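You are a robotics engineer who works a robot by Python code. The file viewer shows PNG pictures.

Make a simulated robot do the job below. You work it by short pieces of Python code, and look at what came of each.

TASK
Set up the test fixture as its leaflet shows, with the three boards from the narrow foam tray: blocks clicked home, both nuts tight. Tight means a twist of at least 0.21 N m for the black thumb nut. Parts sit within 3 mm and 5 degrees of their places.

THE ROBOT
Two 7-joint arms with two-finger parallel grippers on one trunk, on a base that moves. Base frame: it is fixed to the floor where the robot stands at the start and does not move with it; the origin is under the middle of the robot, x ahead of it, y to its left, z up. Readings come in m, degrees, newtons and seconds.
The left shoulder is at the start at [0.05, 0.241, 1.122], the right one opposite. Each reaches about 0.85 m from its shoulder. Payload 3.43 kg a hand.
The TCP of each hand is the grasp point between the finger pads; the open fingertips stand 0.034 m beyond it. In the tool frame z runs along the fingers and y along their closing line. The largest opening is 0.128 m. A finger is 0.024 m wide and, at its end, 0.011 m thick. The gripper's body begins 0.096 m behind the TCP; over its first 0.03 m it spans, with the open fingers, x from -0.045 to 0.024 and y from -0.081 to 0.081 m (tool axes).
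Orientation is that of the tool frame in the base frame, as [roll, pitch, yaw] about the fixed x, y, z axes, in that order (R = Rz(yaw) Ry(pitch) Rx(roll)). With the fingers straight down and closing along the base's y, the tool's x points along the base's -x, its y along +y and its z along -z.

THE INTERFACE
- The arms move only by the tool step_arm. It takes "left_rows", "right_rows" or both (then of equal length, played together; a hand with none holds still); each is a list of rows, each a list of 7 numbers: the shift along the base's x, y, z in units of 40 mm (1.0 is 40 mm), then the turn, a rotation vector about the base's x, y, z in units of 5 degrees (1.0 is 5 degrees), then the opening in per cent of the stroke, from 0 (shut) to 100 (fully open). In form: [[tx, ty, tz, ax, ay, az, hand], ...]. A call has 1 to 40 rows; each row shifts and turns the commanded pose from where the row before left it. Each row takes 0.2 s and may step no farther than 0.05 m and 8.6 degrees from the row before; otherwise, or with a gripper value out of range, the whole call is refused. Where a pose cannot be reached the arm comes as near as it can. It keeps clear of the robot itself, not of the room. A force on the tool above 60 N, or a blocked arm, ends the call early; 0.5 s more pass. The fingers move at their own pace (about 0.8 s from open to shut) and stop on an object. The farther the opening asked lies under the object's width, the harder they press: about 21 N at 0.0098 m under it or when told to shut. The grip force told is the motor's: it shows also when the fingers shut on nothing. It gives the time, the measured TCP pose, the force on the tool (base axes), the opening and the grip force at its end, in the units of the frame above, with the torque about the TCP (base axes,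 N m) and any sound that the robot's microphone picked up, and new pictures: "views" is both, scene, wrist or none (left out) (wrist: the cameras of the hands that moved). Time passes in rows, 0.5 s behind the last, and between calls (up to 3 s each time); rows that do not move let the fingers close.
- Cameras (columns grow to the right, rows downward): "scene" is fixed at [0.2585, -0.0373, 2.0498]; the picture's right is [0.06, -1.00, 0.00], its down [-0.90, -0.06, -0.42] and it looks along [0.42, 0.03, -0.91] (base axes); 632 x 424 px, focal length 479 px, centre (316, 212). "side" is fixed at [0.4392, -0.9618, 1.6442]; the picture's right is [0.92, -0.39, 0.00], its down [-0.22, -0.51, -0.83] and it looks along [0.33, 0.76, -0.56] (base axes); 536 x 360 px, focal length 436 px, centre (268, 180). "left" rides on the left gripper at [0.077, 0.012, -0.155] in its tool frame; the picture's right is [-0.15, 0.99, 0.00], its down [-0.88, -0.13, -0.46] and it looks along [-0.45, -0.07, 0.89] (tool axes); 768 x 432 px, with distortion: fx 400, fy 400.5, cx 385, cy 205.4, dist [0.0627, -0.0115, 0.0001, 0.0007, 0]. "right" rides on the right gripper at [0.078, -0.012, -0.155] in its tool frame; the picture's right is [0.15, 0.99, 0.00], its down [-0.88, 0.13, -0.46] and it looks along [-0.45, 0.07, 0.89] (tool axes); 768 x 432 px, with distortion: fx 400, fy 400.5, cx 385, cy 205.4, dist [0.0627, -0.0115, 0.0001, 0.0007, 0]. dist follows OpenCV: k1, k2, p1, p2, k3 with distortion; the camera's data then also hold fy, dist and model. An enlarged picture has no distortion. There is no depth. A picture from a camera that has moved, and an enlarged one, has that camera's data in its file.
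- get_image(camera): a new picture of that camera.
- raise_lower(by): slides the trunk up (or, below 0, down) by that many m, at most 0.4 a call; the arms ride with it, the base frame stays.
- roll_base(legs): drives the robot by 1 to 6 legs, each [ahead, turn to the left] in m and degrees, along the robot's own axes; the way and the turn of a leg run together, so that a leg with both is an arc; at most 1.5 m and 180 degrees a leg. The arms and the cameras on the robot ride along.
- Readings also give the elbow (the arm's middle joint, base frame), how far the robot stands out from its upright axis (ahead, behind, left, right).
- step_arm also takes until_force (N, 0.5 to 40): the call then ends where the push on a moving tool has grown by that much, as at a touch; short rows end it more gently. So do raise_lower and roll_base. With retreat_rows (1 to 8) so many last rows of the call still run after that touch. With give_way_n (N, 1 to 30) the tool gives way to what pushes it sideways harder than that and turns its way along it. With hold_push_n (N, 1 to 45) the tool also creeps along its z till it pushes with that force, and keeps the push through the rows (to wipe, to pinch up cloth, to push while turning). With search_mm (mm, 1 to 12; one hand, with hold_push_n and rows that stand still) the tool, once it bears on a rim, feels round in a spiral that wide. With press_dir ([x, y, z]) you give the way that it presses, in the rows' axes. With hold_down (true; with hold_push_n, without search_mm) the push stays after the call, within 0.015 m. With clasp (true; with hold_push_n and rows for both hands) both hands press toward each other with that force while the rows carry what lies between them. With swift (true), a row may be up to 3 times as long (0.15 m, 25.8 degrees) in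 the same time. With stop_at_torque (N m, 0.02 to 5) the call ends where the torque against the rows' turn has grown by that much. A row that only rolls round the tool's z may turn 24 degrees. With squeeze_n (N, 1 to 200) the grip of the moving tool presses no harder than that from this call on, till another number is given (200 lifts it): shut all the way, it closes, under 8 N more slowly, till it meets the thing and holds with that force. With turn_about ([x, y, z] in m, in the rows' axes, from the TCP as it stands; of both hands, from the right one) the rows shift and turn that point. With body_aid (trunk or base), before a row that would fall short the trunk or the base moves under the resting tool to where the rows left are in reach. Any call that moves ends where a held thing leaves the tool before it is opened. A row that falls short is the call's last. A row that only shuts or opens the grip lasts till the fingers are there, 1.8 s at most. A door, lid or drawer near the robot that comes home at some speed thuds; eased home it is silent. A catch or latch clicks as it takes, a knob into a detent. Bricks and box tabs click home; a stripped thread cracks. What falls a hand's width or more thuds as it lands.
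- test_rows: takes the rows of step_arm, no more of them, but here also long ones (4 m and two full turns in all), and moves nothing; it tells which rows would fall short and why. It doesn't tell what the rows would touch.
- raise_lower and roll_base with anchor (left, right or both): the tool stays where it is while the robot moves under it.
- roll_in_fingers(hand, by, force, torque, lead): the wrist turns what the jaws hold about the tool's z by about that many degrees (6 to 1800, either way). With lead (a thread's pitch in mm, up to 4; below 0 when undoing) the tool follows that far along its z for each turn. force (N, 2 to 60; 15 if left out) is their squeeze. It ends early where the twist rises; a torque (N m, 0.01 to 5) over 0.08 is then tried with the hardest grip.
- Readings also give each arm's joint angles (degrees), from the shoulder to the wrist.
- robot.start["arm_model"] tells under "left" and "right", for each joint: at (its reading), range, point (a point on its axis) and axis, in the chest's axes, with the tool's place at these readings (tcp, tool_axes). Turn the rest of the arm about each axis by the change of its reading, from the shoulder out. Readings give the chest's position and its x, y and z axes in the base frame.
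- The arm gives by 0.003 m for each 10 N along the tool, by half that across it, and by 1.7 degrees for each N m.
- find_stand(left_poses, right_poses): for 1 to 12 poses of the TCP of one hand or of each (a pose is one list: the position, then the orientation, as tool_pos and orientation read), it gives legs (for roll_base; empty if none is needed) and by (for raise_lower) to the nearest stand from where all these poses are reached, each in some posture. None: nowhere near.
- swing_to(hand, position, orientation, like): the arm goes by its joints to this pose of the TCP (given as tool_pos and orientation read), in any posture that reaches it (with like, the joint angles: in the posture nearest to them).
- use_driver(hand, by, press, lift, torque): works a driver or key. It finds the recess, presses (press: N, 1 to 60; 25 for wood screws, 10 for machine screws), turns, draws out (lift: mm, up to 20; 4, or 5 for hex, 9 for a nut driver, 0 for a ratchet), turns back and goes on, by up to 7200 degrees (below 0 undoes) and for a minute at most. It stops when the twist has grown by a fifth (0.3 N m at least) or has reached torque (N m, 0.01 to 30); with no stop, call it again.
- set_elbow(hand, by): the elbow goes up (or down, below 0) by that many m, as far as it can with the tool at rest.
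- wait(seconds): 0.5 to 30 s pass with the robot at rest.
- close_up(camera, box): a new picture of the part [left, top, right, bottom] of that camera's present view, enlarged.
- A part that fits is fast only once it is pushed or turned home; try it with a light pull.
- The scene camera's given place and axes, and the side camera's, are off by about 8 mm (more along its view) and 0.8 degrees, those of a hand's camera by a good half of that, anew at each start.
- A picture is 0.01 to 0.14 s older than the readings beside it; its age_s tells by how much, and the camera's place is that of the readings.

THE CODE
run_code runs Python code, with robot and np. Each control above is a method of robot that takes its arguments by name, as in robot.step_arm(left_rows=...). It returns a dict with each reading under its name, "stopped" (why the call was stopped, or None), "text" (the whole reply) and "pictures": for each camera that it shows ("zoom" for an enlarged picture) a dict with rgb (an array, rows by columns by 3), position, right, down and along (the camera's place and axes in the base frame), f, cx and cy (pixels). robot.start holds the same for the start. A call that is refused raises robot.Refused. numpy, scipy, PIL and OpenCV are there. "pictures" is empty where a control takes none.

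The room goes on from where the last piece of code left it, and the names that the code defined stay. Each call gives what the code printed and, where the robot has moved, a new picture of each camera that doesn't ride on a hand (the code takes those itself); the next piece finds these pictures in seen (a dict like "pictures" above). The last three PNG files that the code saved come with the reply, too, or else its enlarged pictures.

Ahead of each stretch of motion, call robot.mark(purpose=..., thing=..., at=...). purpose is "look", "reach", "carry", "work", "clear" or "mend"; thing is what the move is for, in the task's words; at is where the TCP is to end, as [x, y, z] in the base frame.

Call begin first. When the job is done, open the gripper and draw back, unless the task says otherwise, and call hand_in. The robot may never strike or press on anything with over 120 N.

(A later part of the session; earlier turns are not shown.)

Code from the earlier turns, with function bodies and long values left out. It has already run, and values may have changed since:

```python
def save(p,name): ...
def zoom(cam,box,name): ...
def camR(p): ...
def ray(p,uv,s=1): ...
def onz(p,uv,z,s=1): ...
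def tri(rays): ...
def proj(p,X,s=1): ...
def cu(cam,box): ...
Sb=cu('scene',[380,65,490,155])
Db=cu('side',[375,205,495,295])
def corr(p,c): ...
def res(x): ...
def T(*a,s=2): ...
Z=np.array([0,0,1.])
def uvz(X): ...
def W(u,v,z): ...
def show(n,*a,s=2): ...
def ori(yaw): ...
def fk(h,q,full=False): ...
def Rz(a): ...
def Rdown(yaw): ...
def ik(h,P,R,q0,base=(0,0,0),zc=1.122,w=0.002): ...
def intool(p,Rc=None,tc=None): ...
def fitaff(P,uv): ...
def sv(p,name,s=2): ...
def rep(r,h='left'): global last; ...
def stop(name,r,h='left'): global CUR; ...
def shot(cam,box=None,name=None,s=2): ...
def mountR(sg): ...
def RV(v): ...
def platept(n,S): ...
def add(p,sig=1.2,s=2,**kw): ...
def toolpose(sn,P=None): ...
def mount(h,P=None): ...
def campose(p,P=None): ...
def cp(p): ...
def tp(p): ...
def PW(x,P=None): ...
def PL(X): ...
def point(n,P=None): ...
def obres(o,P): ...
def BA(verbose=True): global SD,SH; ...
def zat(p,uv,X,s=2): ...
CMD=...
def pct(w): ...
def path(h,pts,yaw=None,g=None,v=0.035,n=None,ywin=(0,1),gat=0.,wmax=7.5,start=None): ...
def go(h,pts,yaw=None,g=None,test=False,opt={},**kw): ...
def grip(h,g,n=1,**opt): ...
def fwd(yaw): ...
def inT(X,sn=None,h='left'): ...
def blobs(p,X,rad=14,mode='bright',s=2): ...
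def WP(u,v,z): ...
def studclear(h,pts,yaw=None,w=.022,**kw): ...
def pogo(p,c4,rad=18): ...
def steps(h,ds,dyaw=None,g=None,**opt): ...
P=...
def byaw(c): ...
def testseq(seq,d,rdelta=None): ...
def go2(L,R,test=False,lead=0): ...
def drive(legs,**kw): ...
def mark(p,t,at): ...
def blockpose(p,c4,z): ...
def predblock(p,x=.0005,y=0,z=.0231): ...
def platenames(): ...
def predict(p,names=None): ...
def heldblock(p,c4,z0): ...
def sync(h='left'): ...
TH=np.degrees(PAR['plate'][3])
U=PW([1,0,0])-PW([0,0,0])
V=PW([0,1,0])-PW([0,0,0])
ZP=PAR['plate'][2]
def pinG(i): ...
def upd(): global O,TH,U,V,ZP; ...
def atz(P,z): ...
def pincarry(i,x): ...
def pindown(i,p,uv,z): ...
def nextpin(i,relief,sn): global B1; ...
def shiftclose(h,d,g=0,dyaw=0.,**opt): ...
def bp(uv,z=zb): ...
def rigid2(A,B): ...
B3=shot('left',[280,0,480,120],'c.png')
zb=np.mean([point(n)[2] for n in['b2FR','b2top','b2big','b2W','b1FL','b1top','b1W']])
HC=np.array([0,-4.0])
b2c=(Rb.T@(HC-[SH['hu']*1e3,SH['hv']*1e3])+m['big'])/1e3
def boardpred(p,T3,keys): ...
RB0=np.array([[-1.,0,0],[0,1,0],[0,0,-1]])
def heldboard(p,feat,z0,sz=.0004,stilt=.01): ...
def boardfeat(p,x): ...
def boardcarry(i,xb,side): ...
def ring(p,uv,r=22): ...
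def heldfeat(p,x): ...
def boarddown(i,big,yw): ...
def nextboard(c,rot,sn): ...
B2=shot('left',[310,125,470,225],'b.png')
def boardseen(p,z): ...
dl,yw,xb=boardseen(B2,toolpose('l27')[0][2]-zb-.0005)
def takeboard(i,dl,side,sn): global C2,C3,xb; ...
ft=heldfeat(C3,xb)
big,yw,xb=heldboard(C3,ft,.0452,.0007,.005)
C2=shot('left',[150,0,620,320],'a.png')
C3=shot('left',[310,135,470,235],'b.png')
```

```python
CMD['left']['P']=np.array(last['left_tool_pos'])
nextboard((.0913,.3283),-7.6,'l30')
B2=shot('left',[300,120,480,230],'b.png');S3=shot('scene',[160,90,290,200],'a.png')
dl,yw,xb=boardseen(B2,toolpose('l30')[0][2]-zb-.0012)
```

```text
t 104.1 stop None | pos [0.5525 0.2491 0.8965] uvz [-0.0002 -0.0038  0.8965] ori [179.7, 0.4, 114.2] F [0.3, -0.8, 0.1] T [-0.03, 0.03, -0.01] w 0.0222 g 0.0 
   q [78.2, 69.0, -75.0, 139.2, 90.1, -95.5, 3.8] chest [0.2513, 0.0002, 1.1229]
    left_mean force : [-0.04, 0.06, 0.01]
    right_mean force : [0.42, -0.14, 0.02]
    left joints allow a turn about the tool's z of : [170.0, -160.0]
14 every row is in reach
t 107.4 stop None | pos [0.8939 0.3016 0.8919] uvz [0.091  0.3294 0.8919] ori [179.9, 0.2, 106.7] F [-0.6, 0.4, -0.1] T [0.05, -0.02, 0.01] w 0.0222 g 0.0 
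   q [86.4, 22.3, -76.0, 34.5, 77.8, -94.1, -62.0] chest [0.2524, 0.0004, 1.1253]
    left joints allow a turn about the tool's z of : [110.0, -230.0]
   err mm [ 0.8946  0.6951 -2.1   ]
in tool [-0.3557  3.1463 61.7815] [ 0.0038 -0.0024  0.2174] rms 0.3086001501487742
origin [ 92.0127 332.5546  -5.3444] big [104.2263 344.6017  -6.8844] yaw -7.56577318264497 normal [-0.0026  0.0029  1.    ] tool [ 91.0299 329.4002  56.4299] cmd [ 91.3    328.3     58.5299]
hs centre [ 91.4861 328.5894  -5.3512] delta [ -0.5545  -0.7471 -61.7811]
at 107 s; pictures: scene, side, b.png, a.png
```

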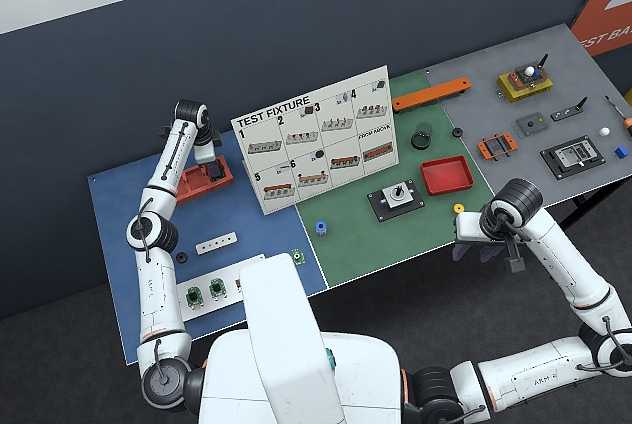

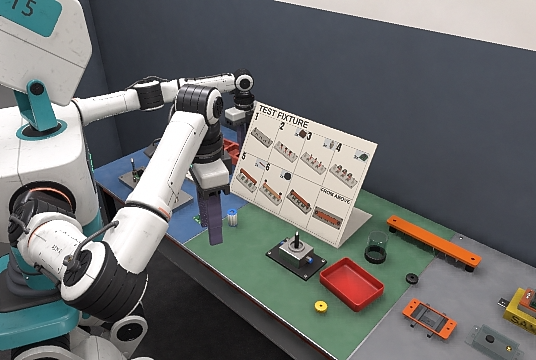

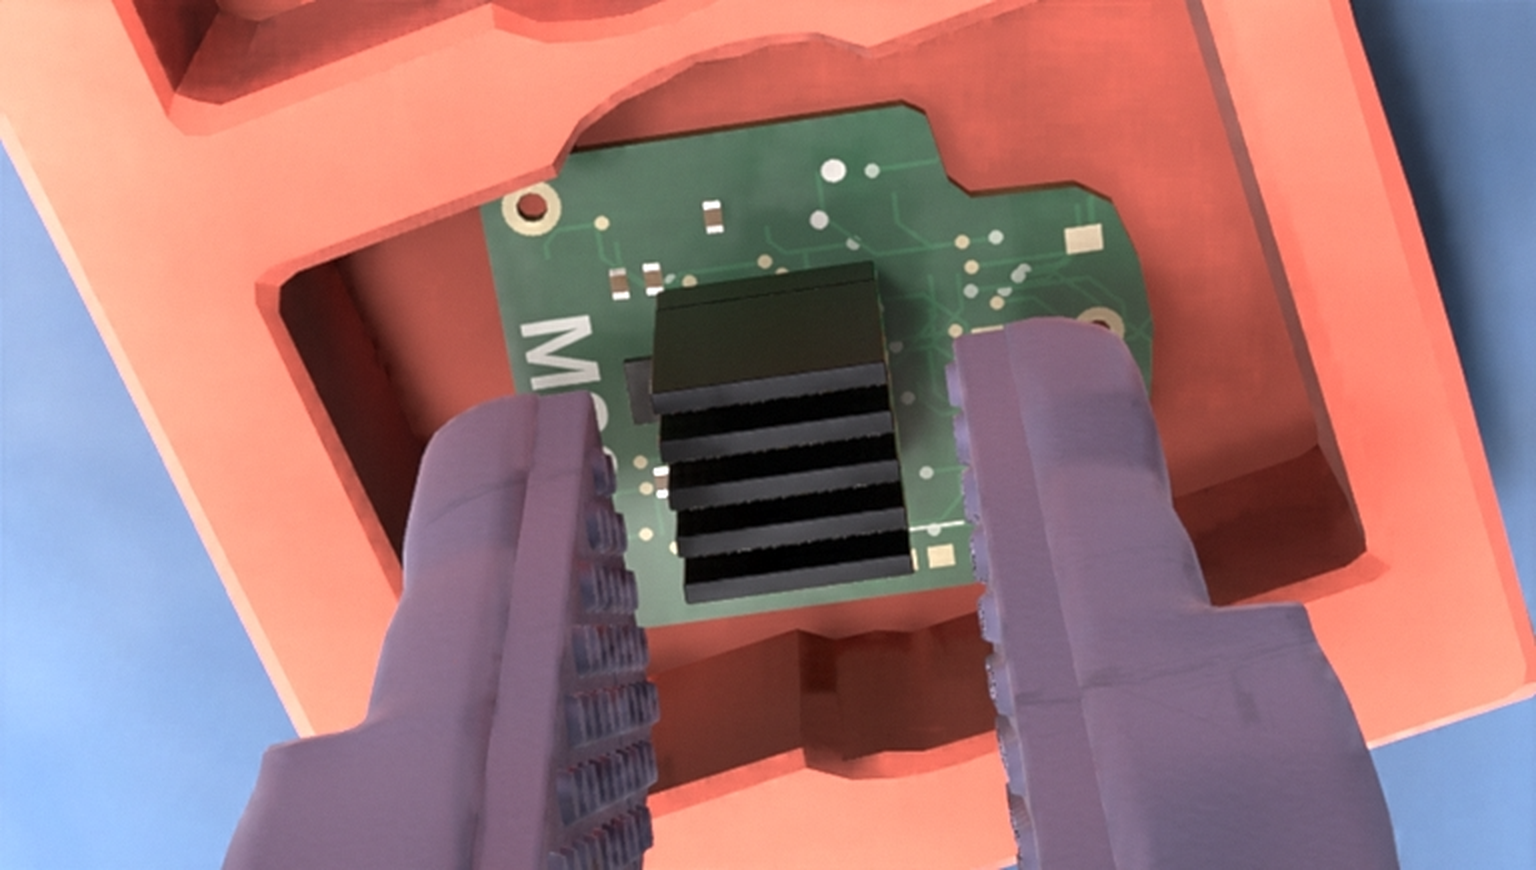

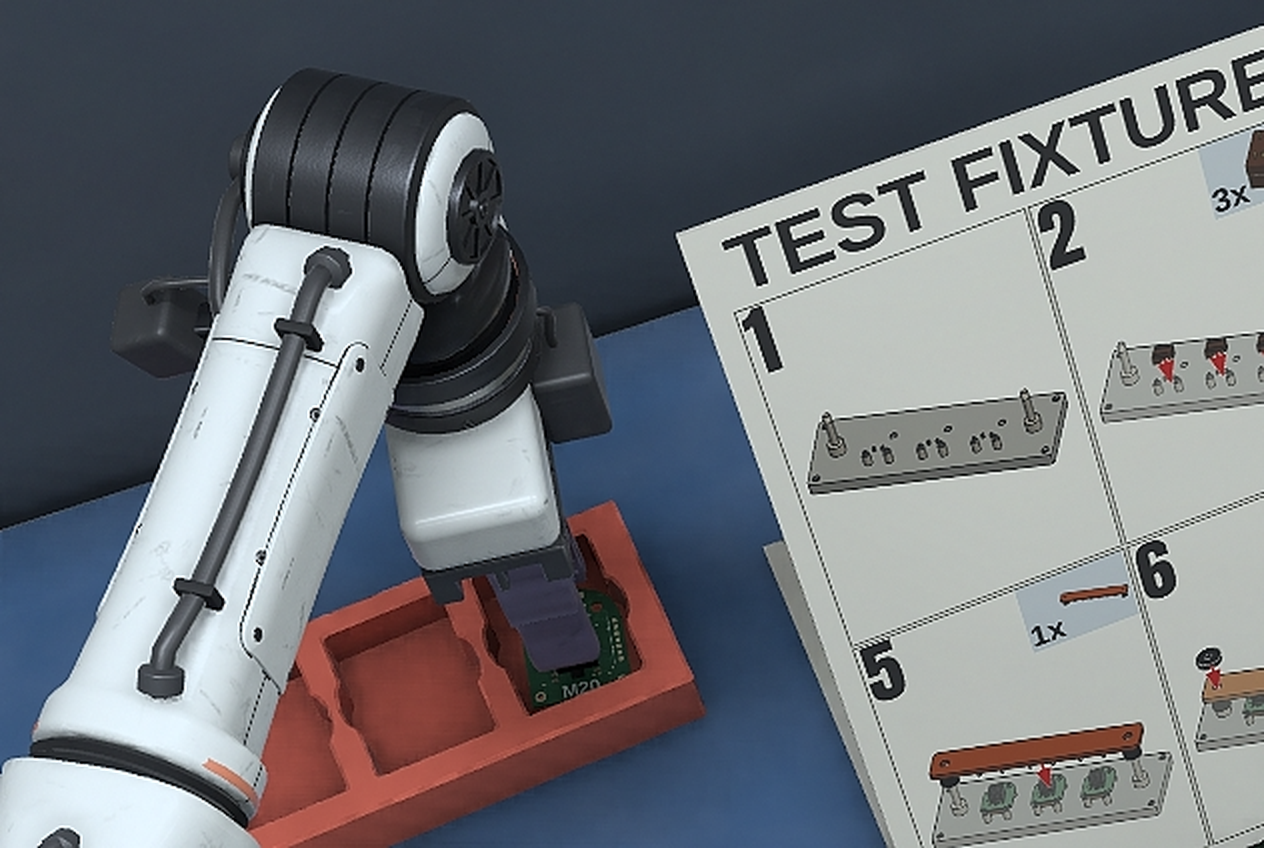

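```python
a,b=[onz(tp(B2),uv,.0444,2)*1e3 for uv in[(281,312),(403,572)]];ye=a[1]+(b[1]-a[1])*(-12-a[0])/(b[0]-a[0]);print(a,b,ye);assert ye<-24
sync()
takeboard(3,dl*[.4,.4,1],.0005,'l31')
```

```text
[ 16.3335 -32.4927  44.4   ] [ -3.8996 -28.3058  44.4   ] -26.629523564709185
t 108.5 stop None | pos [0.8944 0.3017 0.8764] uvz [0.0911 0.3299 0.8764] ori [179.9, 0.2, 106.8] F [0.1, -0.9, 0.4] T [0.01, -0.03, 0.02] w 0.0222 g 0.0 
   q [84.7, 22.5, -75.8, 34.8, 77.3, -92.5, -61.9] chest [0.2524, 0.0005, 1.1253]
    left joints allow a turn about the tool's z of : [110.0, -230.0]
   err mm [0.7218 0.3988 1.8811]
t 109.2 stop None | pos [0.8943 0.3017 0.8766] uvz [0.0911 0.3298 0.8766] ori [179.9, 0.2, 106.8] F [0.0, -0.4, -0.4] T [0.01, 0.0, -0.01] w 0.015 g 20.9 
   q [84.7, 22.5, -75.8, 34.7, 77.3, -92.6, -61.9] chest [0.2523, 0.0005, 1.1253]
    left_mean force : [-0.03, -0.05, 0.02]
    right_mean force : [0.02, -0.15, -0.1]
    left joints allow a turn about the tool's z of : [110.0, -230.0]
16 every row is in reach
t 112.8 stop None | pos [0.576  0.1913 0.9103] uvz [ 0.0622 -0.0059  0.9103] ori [-179.9, -0.1, 114.0] F [0.6, -0.2, 0.6] T [-0.01, -0.01, 0.03] w 0.015 g 20.8 
   q [80.4, 53.4, -74.4, 133.0, 91.2, -99.6, 12.9] chest [0.2523, 0.0005, 1.1249]
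    left joints allow a turn about the tool's z of : [180.0, -160.0]
   err mm [-1.7307 -0.6731  1.8299]
{'FR': (693, 707), 'BR': (1020, 664), 'sR': (863, 781), 'h2': (847, 176), 'h3': (882, 460), 'p2a': (617, 99), 'p2b': (645, 236), 'p3a': (685, 426), 'p3b': (706, 532), 'g2a': (730, 97), 'g2b': (739, 152), 'g3a': (780, 404), 'g3b': (787, 447), 'k1': (1418, 89), 'k2': (1400, 273)} {'h3': (1083, 305), 'p3a': (458, 198), 'p3b': (527, 533), 'g3a': (760, 129), 'g3b': (782, 265)}
at 113 s; pictures: scene, side, a.png, b.png
```

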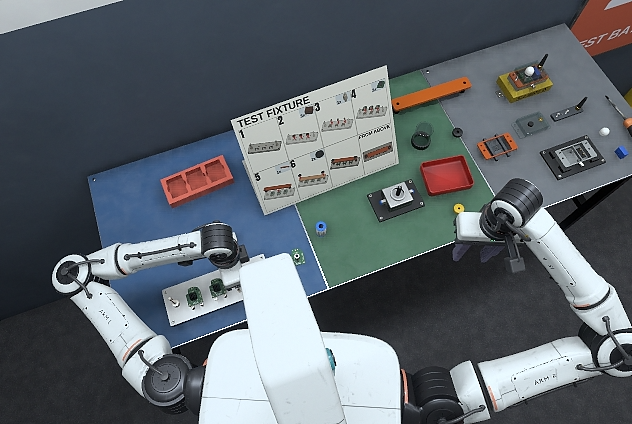

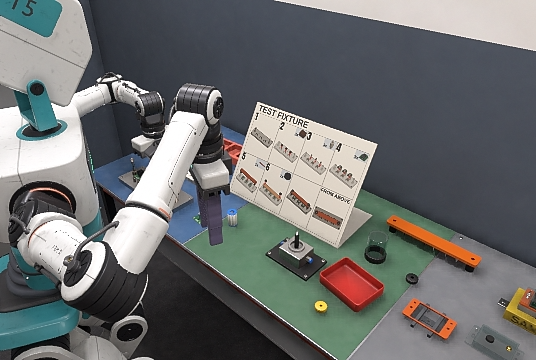

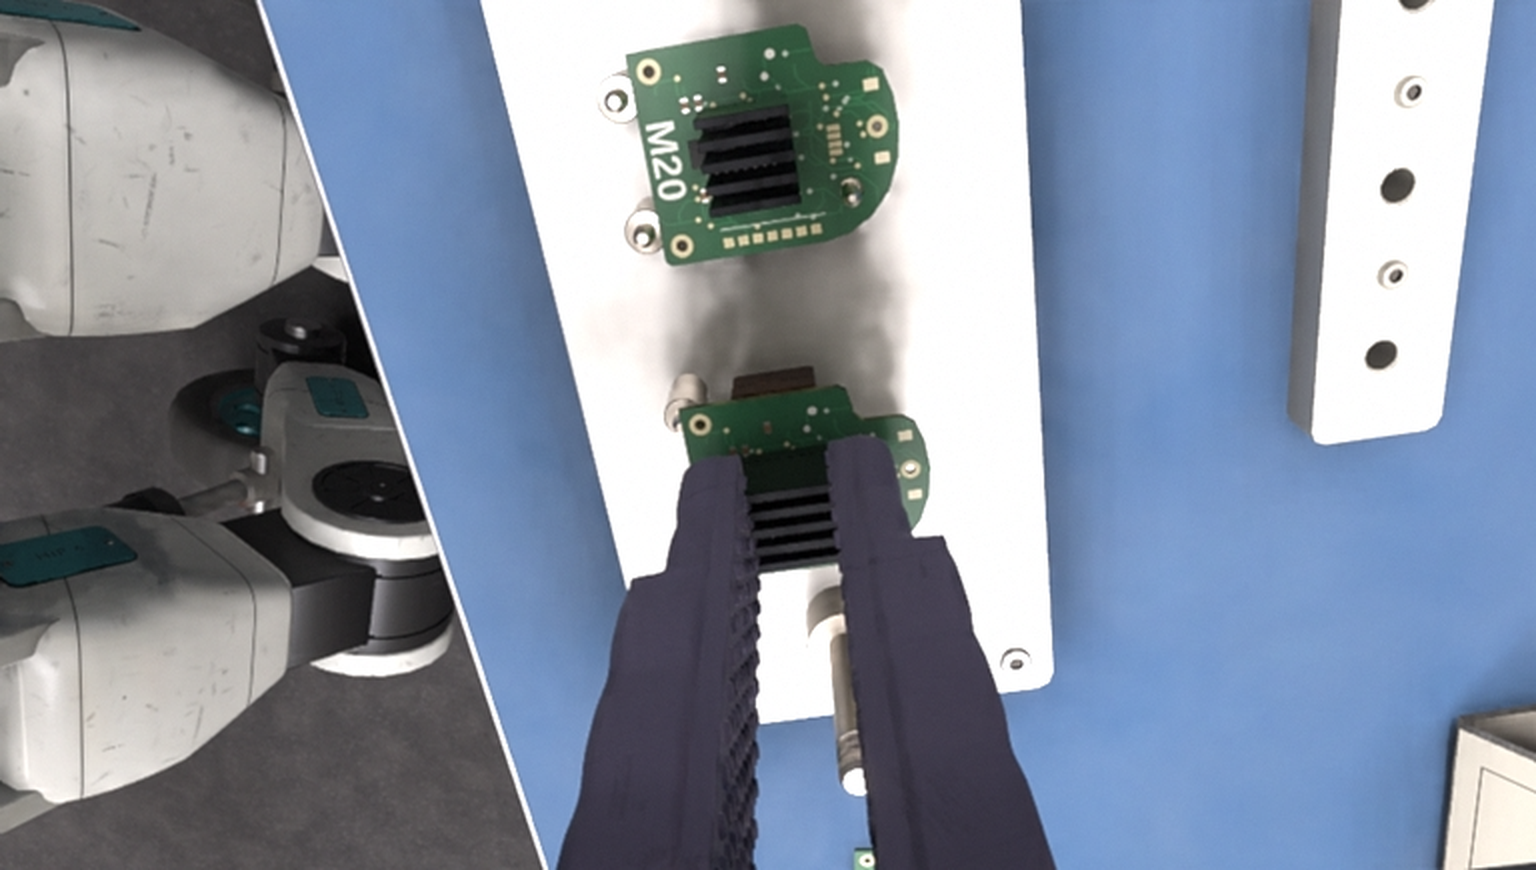

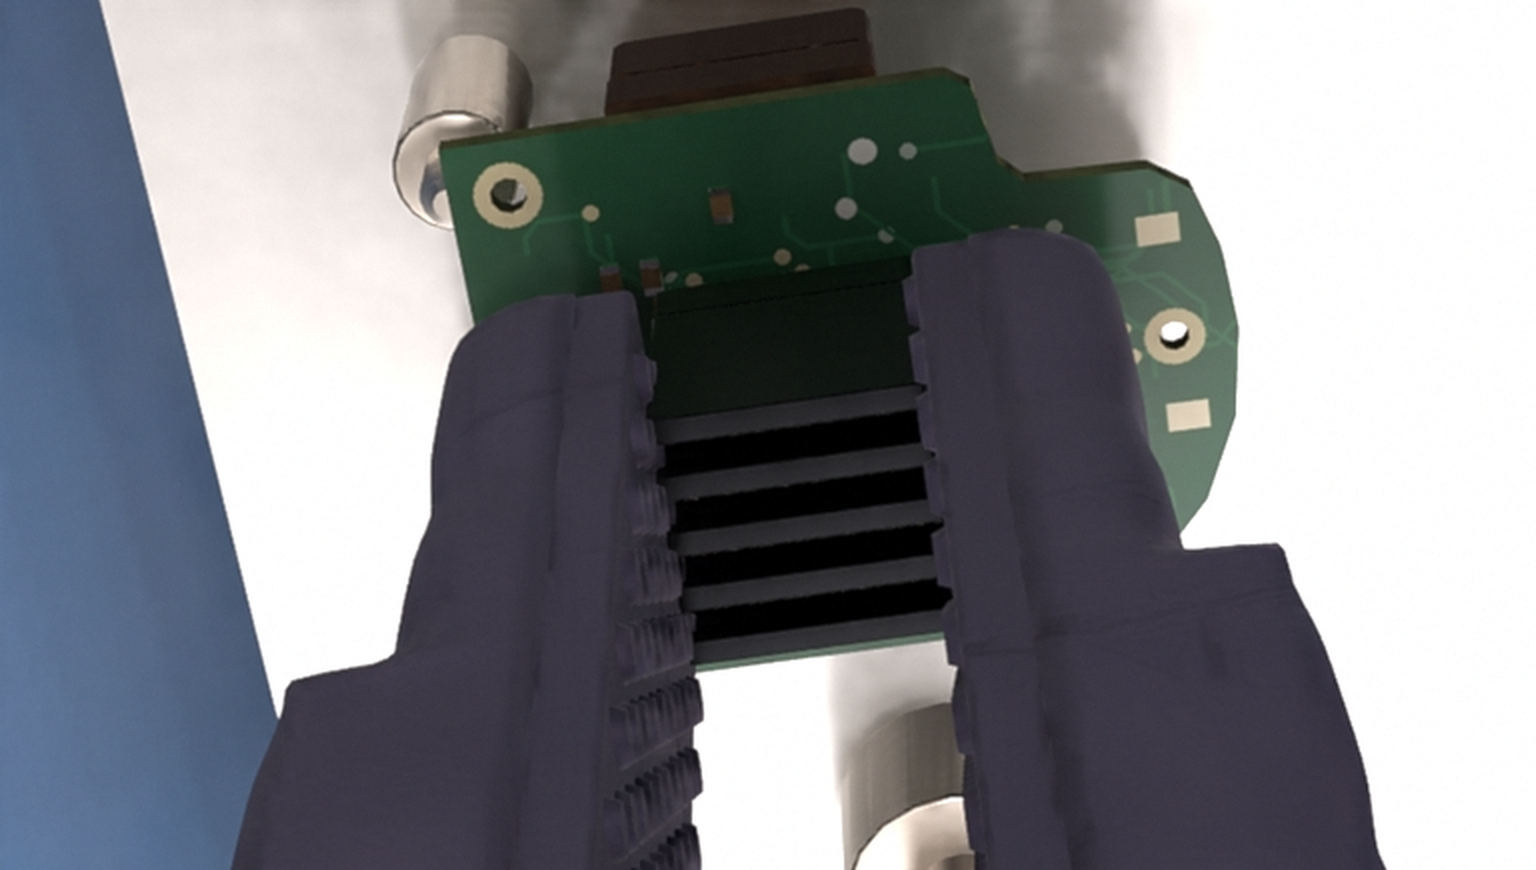

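```python
add(C2,p2a=(615,102),p2b=(643,239),k1=(1414,92),k2=(1396,275),BR=(1016,663),sR=(857,781));BA(False);upd()
ft=heldfeat(C3,xb);ft.pop('dA');ft.pop('dB')
big,yw,xb=heldboard(C3,ft,.0452,.0007,.005)
boarddown(3,big,yw);stop('l32',last)
C2=shot('left',[150,0,620,320],'a.png');C3=shot('left',[310,135,470,235],'b.png');print(predict(C2),last['left_tool_pos'][2]-ZP-xb[2])
Db2=shot('side',[380,210,490,284],'c.png')
```

```text
chi2 400.2 n 612 bad [('scene', None, 'p1a', array([-2.3, -2.7])), ('left', 'l1', 'pin1', array([-0.3,  3.8]))]
{'W': (862, 151), 'd2': (908, 150), 'd3': (590, 213), 'dA': (1014, 227), 'dB': (1054, 226), 'pL': (1158, 229), 'FL': (507, 195), 'top': (1175, 336), 'pR': (1188, 415)}
in tool [-0.7797  4.1196 44.7138] [-0.1399  0.0638  0.0462] rms 0.5400981418917475
origin [62.5139 -1.1818 30.4366] big [73.031  12.3684 28.8683] yaw -0.0009681165236180589 normal [-0.0019  0.      1.    ] tool [61.6513 -5.2693 75.1518] cmd [62.3535 -3.8745 72.9516]
[ 0.9363  1.0027 -0.    ] 0.01386829260431989
t 115.4 stop stopped in row 10 (left hand): the force on the tool changed by as much as was asked; the commanded pose now lies on the row's line, as far along as the tool got | pos [0.5791 0.1928 0.8966] uvz [ 0.0622 -0.0023  0.8966] ori [-179.9, -0.1, 114.0] F [0.3, -0.5, 0.3] T [0.0, 0.0, 0.01] w 0.015 g 21.1 
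   q [78.7, 53.7, -75.5, 132.7, 88.7, -98.4, 12.1] chest [0.2523, 0.0005, 1.1249]
    left joints allow a turn about the tool's z of : [180.0, -160.0]
    stopped in row 10 (left hand) : the force on the tool changed by as much as was asked; the commanded pose now lies on the row's line, as far along as the tool got
   err mm [ 1.993  -0.2491  0.    ]
{'FR': (675, 742), 'BR': (1016, 698), 'sR': (849, 832), 'h2': (833, 190), 'h3': (871, 486), 'p2a': (586, 110), 'p2b': (617, 255), 'p3a': (661, 454), 'p3b': (685, 564), 'g2a': (708, 107), 'g2b': (718, 165), 'g3a': (763, 430), 'g3b': (771, 474)} 0.016367696571049244
at 115 s; pictures: scene, side, a.png, b.png, c.png
```

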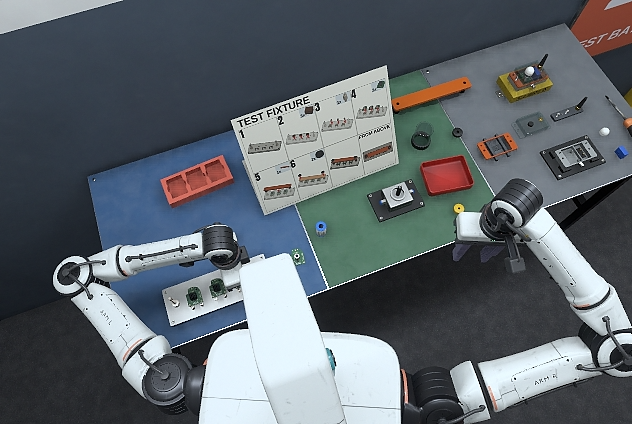

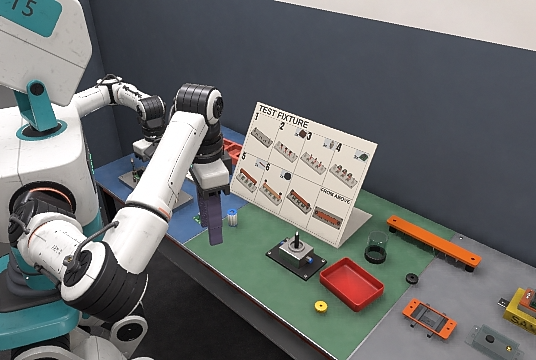

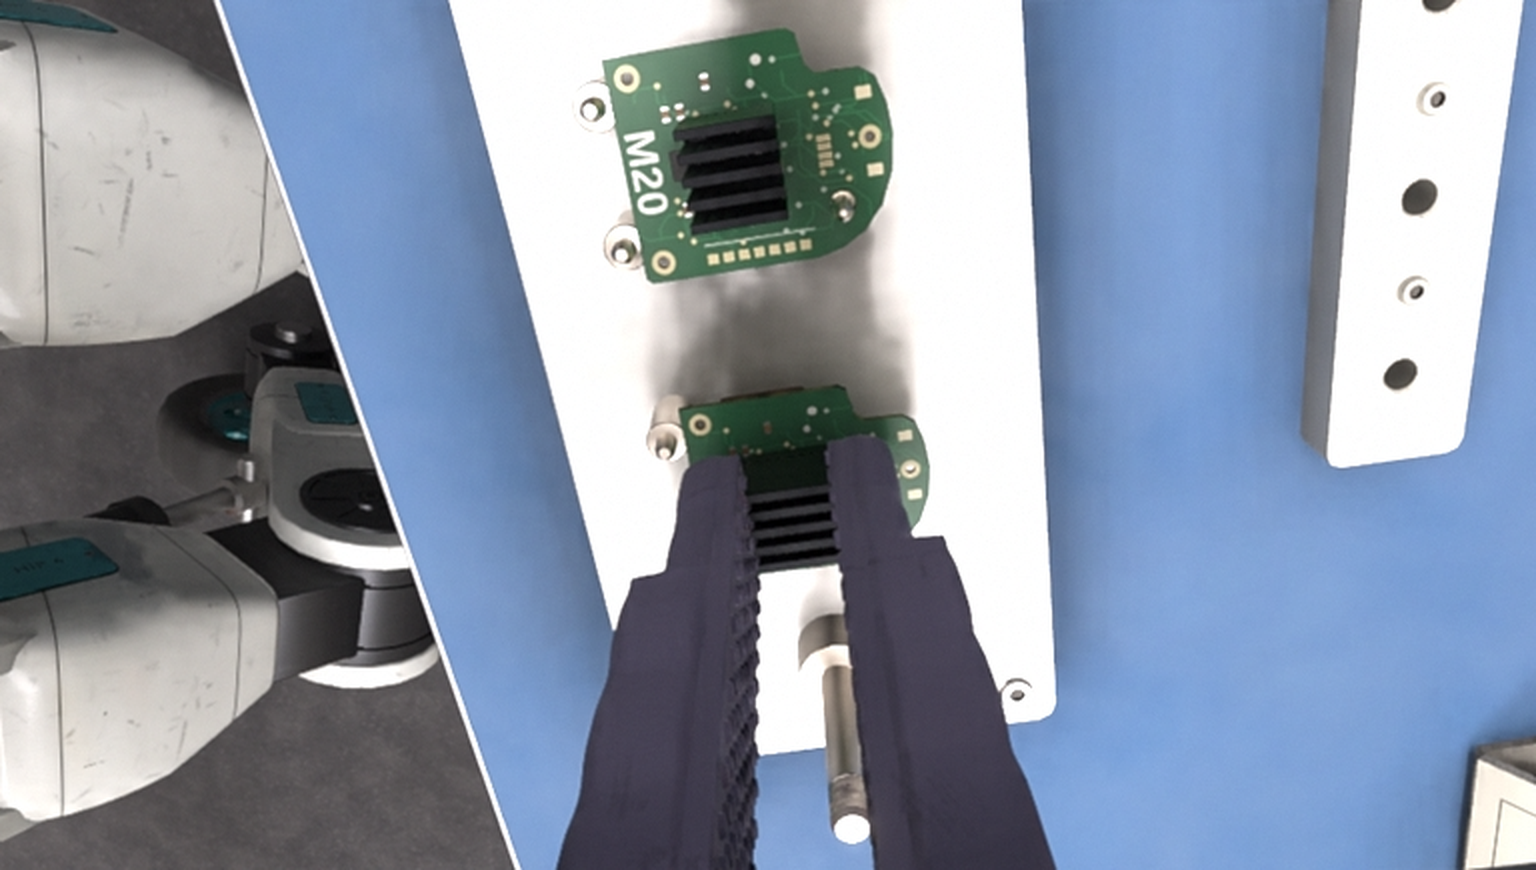

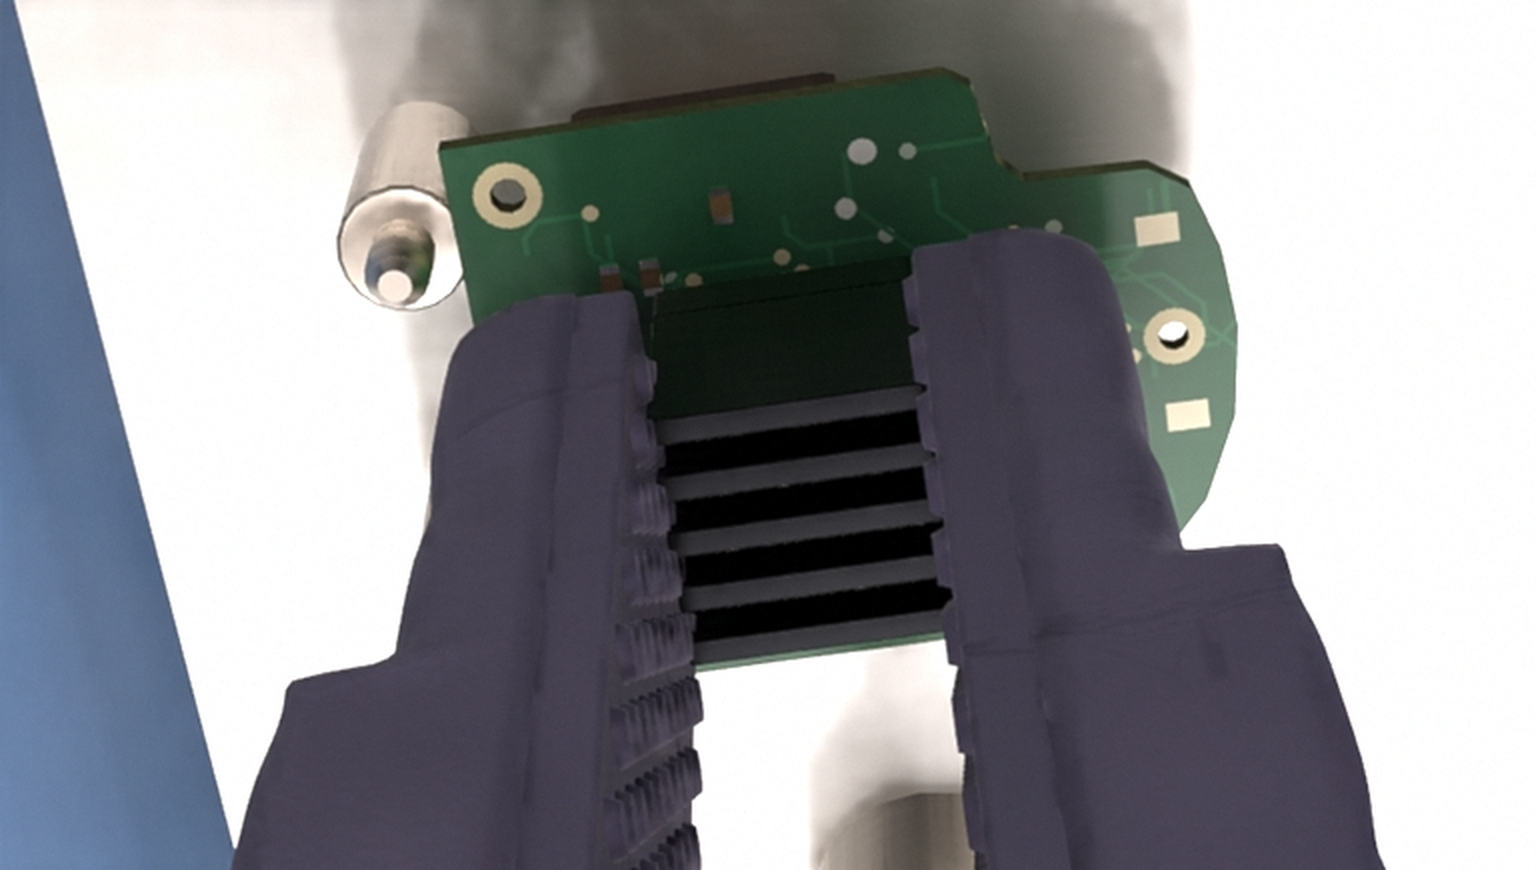

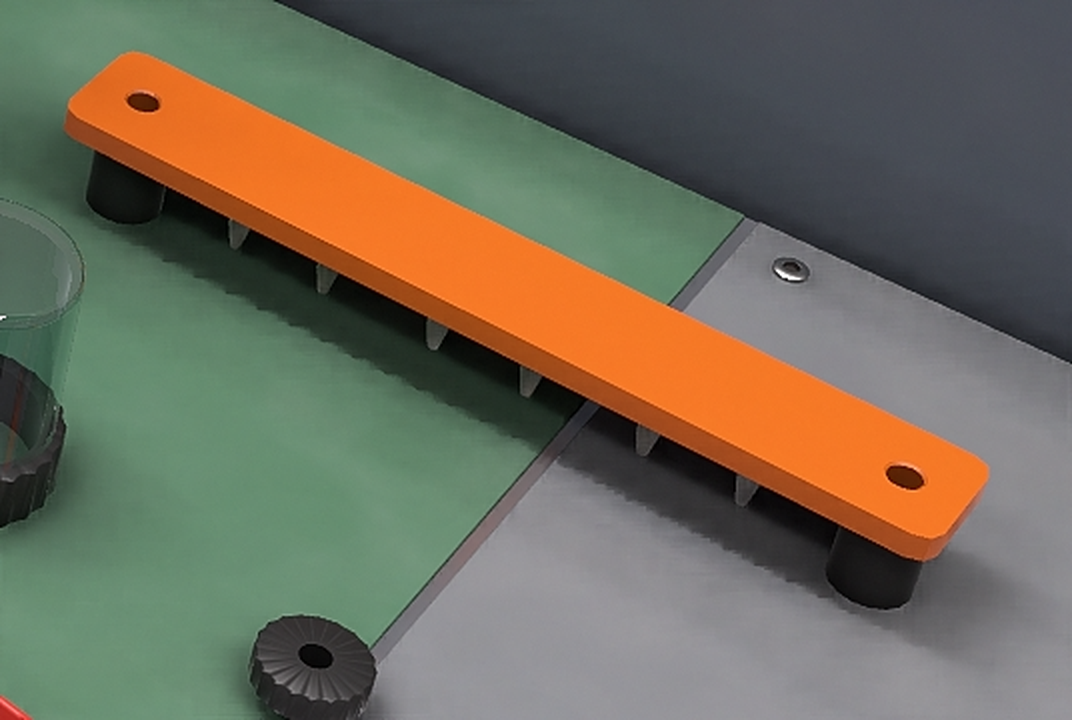

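```python
add(Db2,bar1=(143,101),bar2=(905,476),n2=(315,655),snap=(791,268));BA(False);upd()
h1,h2=point('bar1'),point('bar2');bc=(h1+h2)/2;ex=(h2-h1)*[1,1,0];Lb=np.linalg.norm(ex);ex/=Lb;ey=np.cross(Z,ex);brot=np.degrees(np.arctan2(ex@V,ex@U))
print(uvz(h1),uvz(h2),Lb,brot,'n2',uvz(point('n2')),'n1',uvz(point('n1')),'snap',uvz(point('snap')))
def inbar(X): return np.array([(X-bc)@ex,(X-bc)@ey,X[2]-bc[2]])*1e3
tips=[(234,246),(323,291),(433,348),(527,395),(642,455),(741,504)]
for dz in(-.028,-.032,-.036): print([inbar(onz(cp(Db2),uv,bc[2]+dz,2)).round(1).tolist() for uv in tips])
print('corners',[inbar(onz(cp(Db2),uv,bc[2],2)).round(1).tolist() for uv in[(72,114),(142,53),(984,461),(921,538),(68,102),(990,477)]])
print('edge bottom',(zat(Db2,(921,560),onz(cp(Db2),(921,538),bc[2],2))-bc[2]),'bush',zat(Db2,(872,577),h2)-bc[2],zat(Db2,(124,199),h1)-bc[2])
print('glass',uvz(T((Sb,(537,601)),(Db,(84,256)))[0]))
f=fitaff(P if False else [(-131,-41,1.7),(-131,41,1.7),(131,-41,1.7),(131,41,1.7),(-112,0,12.5),(112,0,12.5),(-51.5,13.5,22),(72.5,13.5,22),(-74,-26,0),(74,-26,0)],[(209,647),(243,470),(1034,519),(1077,342),(284,525),(991,417),(477,451),(870,390),(398,588),(866,514)])
for z in(70,75,80,85,90): print(z,[f(q,z).round(0) for q in[(226,364),(941,257)]],[f(q,z-33).round(0) for q in[(362,411),(452,398),(757,351),(847,338)]])
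```

```text
chi2 401.8 n 620 bad [('scene', None, 'p1a', array([-2.3, -2.7])), ('left', 'l1', 'pin1', array([-0.3,  3.8]))]
[0.6688 0.35   0.856 ] [0.8927 0.347  0.8556] 0.22396081084875924 -0.7850395733500616 n2 [0.8028 0.2067 0.8336] n1 [-0.0695  0.1198  0.8345] snap [0.8269 0.4534 0.8192]
[[-73.4, -6.8, -28.0], [-45.2, -6.8, -28.0], [-11.1, -7.3, -28.0], [16.8, -7.1, -28.0], [50.5, -7.8, -28.0], [78.1, -7.4, -28.0]]
[[-75.2, -2.2, -32.0], [-46.9, -2.2, -32.0], [-12.6, -2.7, -32.0], [15.5, -2.5, -32.0], [49.2, -3.2, -32.0], [77.0, -2.8, -32.0]]
[[-77.0, 2.4, -36.0], [-48.5, 2.4, -36.0], [-14.1, 1.8, -36.0], [14.1, 2.0, -36.0], [48.0, 1.3, -36.0], [75.9, 1.7, -36.0]]
corners [[-124.0, -19.1, 0.0], [-123.9, 20.0, 0.0], [124.9, 19.6, 0.0], [124.4, -19.6, -0.0], [-127.7, -15.1, 0.0], [128.4, 14.7, 0.0]]
edge bottom -0.006940896790550766 bush -0.03675171607195149 -0.037041246563180974
glass [0.6893 0.2213 0.8898]
rms 1.1506765137242638
70 [array([-124.,   26.]), array([99., 25.])] [array([-87.,  26.]), array([-59.,  25.]), array([37., 26.]), array([65., 25.])]
75 [array([-122.,   21.]), array([101.,  20.])] [array([-85.,  21.]), array([-57.,  21.]), array([38., 21.]), array([67., 21.])]
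80 [array([-121.,   16.]), array([102.,  16.])] [array([-84.,  16.]), array([-56.,  16.]), array([40., 16.]), array([68., 16.])]
85 [array([-119.,   11.]), array([104.,  11.])] [array([-83.,  11.]), array([-54.,  11.]), array([41., 11.]), array([70., 11.])]
90 [array([-118.,    6.]), array([105.,   6.])] [array([-81.,   6.]), array([-53.,   6.]), array([42.,  6.]), array([71.,  6.])]
at 115 s; pictures: none, as the robot has not moved
```

```python
def sim(legs,b=None):
    x,y,a=last['robot x, y, heading'] if b is None else b;out=[]
    for s,t in legs:
        for k in range(50): a+=t/100;x+=s/50*np.cos(np.radians(a));y+=s/50*np.sin(np.radians(a));a+=t/100
        out.append((x,y,a));print(uvz(np.array([x,y,0]))[:2],round(a-TH,1))
    return out[-1]
def drive(legs,**kw):
    r0=last;r=robot.roll_base(legs=legs,**kw)
    ya=lambda r:np.degrees(np.arctan2(r['chest axes'][0][1],r['chest axes'][0][0]))
    da=(ya(r)-ya(r0)+180)%360-180
    for h in('left','right'):
        CMD[h]['P']=np.array(r[h+'_tool_pos']);CMD[h]['yaw']+=da;rep(r,h);print('  yaw cmd',CMD[h]['yaw'],'read',r[h+'_orientation'][2]-180)
    b1=r['robot x, y, heading'];print('base',b1,uvz(np.array([b1[0],b1[1],0])),b1[2]-TH,r['stands out']);return r
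legs=[[0,-71],[.57,0],[.2,57]];b2_=sim(legs)
print(ik('left',atz(bc,.876),Rdown(TH-90+brot),np.array([80,50,-80,70,85,-90,0]),b2_))
b3_=(b2_[0],b2_[1],TH+15);print(ik('right',atz(point('n2'),.857),Rdown(TH+10),np.array([80,20,-80,70,-85,90,-100]),b3_))
CMD['left']['P']=np.array(last['left_tool_pos']);P0=CMD['left']['P'].copy()
mark('clear','board',atz(P0,.975))
r=grip('left',pct(.024));assert r['left_width']>.02
go('left',[atz(P0,.94),atz(P0+[.03,-.02,0],.975)],yaw=CMD['left']['yaw']+10,g=pct(.056),gat=.4,ywin=(.3,1),n=5);stop('l33',last)
C2=shot('left',[230,0,570,200],'a.png')
```

```text
[ 0.1031 -0.3801] -95.2
[ 0.6707 -0.432 ] -95.2
[ 0.8469 -0.3562] -38.2
(array([ 83.4765,  61.9495, -81.6613,  69.3361,  86.227 , -91.3214, -45.4401]), np.float64(7.959266627229406e-08))
(array([  86.6864,   18.7752,  -89.9495,   69.3363,  -92.5776,   87.9368, -124.3915]), np.float64(4.435177952850385e-08))
t 116.1 stop None | pos [0.5791 0.1927 0.8966] uvz [ 0.0622 -0.0023  0.8966] ori [-179.9, -0.1, 114.0] F [0.2, 0.2, -0.4] T [-0.02, 0.02, 0.0] w 0.0239 g 0.1 
   q [78.7, 53.7, -75.5, 132.7, 88.7, -98.4, 12.1] chest [0.2523, 0.0005, 1.1249]
    left_mean force : [0.08, -0.17, -0.03]
    right_mean force : [-0.14, -0.04, -0.1]
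    left joints allow a turn about the tool's z of : [180.0, -160.0]
t 117.4 stop None | pos [0.6077 0.1723 0.9768] uvz [0.0925 0.0155 0.9768] ori [180.0, 0.2, 124.2] F [0.3, 0.0, 0.3] T [-0.01, -0.02, -0.01] w 0.0561 g 0.1 
   q [92.1, 46.6, -74.3, 123.2, 100.8, -103.5, 22.3] chest [0.2524, 0.0004, 1.1249]
    left joints allow a turn about the tool's z of : [190.0, -150.0]
   err mm [-1.4 -0.5  1.8]
at 117 s; pictures: scene, side, a.png
```

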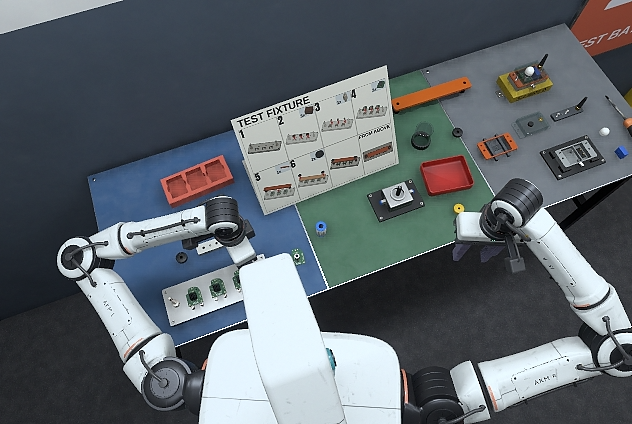

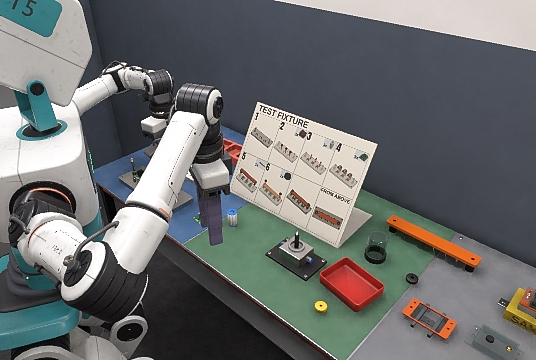

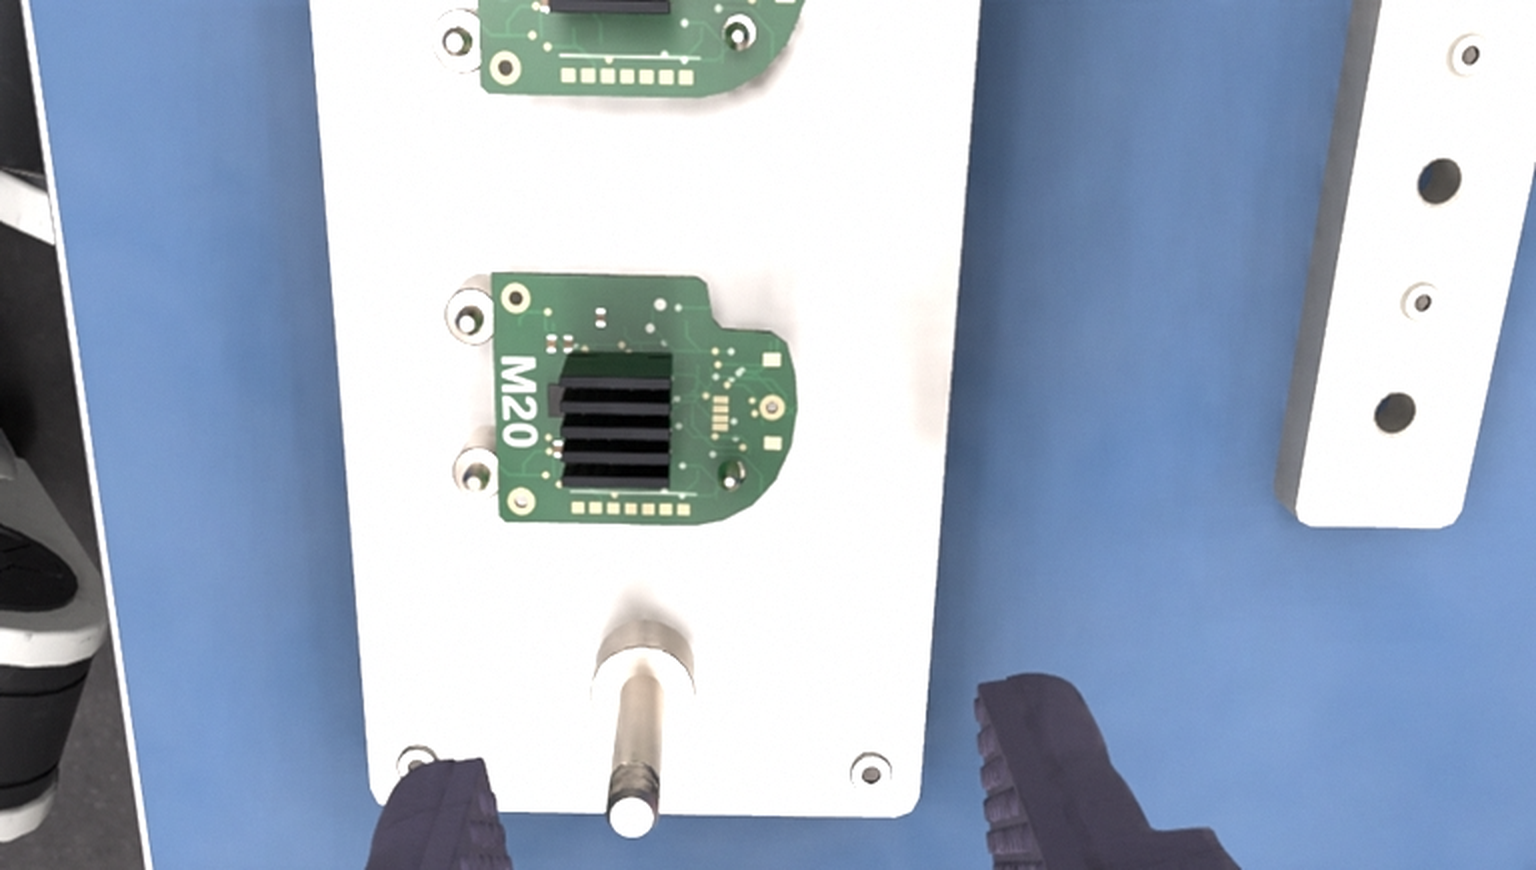

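```python
add(C2,p2b=(454,43),p3a=(467,323),p3b=(473,482),BR=(871,775),sR=(631,817),k1=(1471,55),k2=(1423,303));BA(False);upd()
legs=[[0,-72],[.57,0],[.2,57]];sim(legs)
mark('reach','bar',atz(bc,.876))
r=drive(legs);stop('l34',r);stop('r1',r,'right')
E1=shot('left',None,'a.png');E2=shot('right',None,'b.png')
```

```text
chi2 436.2 n 634 bad [('scene', None, 'p1a', array([-2.3, -2.7])), ('left', 'l1', 'pin1', array([-0.3,  3.9]))]
[ 0.103 -0.38 ] -96.2
[ 0.6696 -0.4419] -96.2
[ 0.8472 -0.3692] -39.2
t 126.4 stop None | pos [ 0.961  -0.604   0.9758] uvz [0.9453 0.0221 0.9758] ori [179.8, 0.0, 108.7] F [0.3, -0.6, 0.0] T [-0.03, 0.01, -0.01] w 0.0561 g 0.1 
   q [92.0, 46.6, -74.2, 123.1, 100.7, -103.6, 22.1] chest [0.571, -0.6777, 1.1241]
  yaw cmd -71.2696129983067 read -71.3
t 126.4 stop None | pos [ 0.812  -1.0856  1.1198] uvz [ 1.3245 -0.3101  1.1198] ori [179.9, 0.1, 164.7] F [-0.2, 0.0, -0.2] T [-0.01, -0.02, -0.01] w 0.0458 g 0.1 
   q [134.8, 67.4, -97.4, 110.4, -60.4, 115.0, -131.5] chest [0.571, -0.6777, 1.1241]
  yaw cmd -15.318936429520619 read -15.300000000000011
base [0.5688, -0.6783, -15.4] [ 0.8535 -0.3663  0.    ] -39.42794778218452 [0.423, 0.28, 0.518, 0.584]
at 126 s; pictures: scene, side, a.png, b.png
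```

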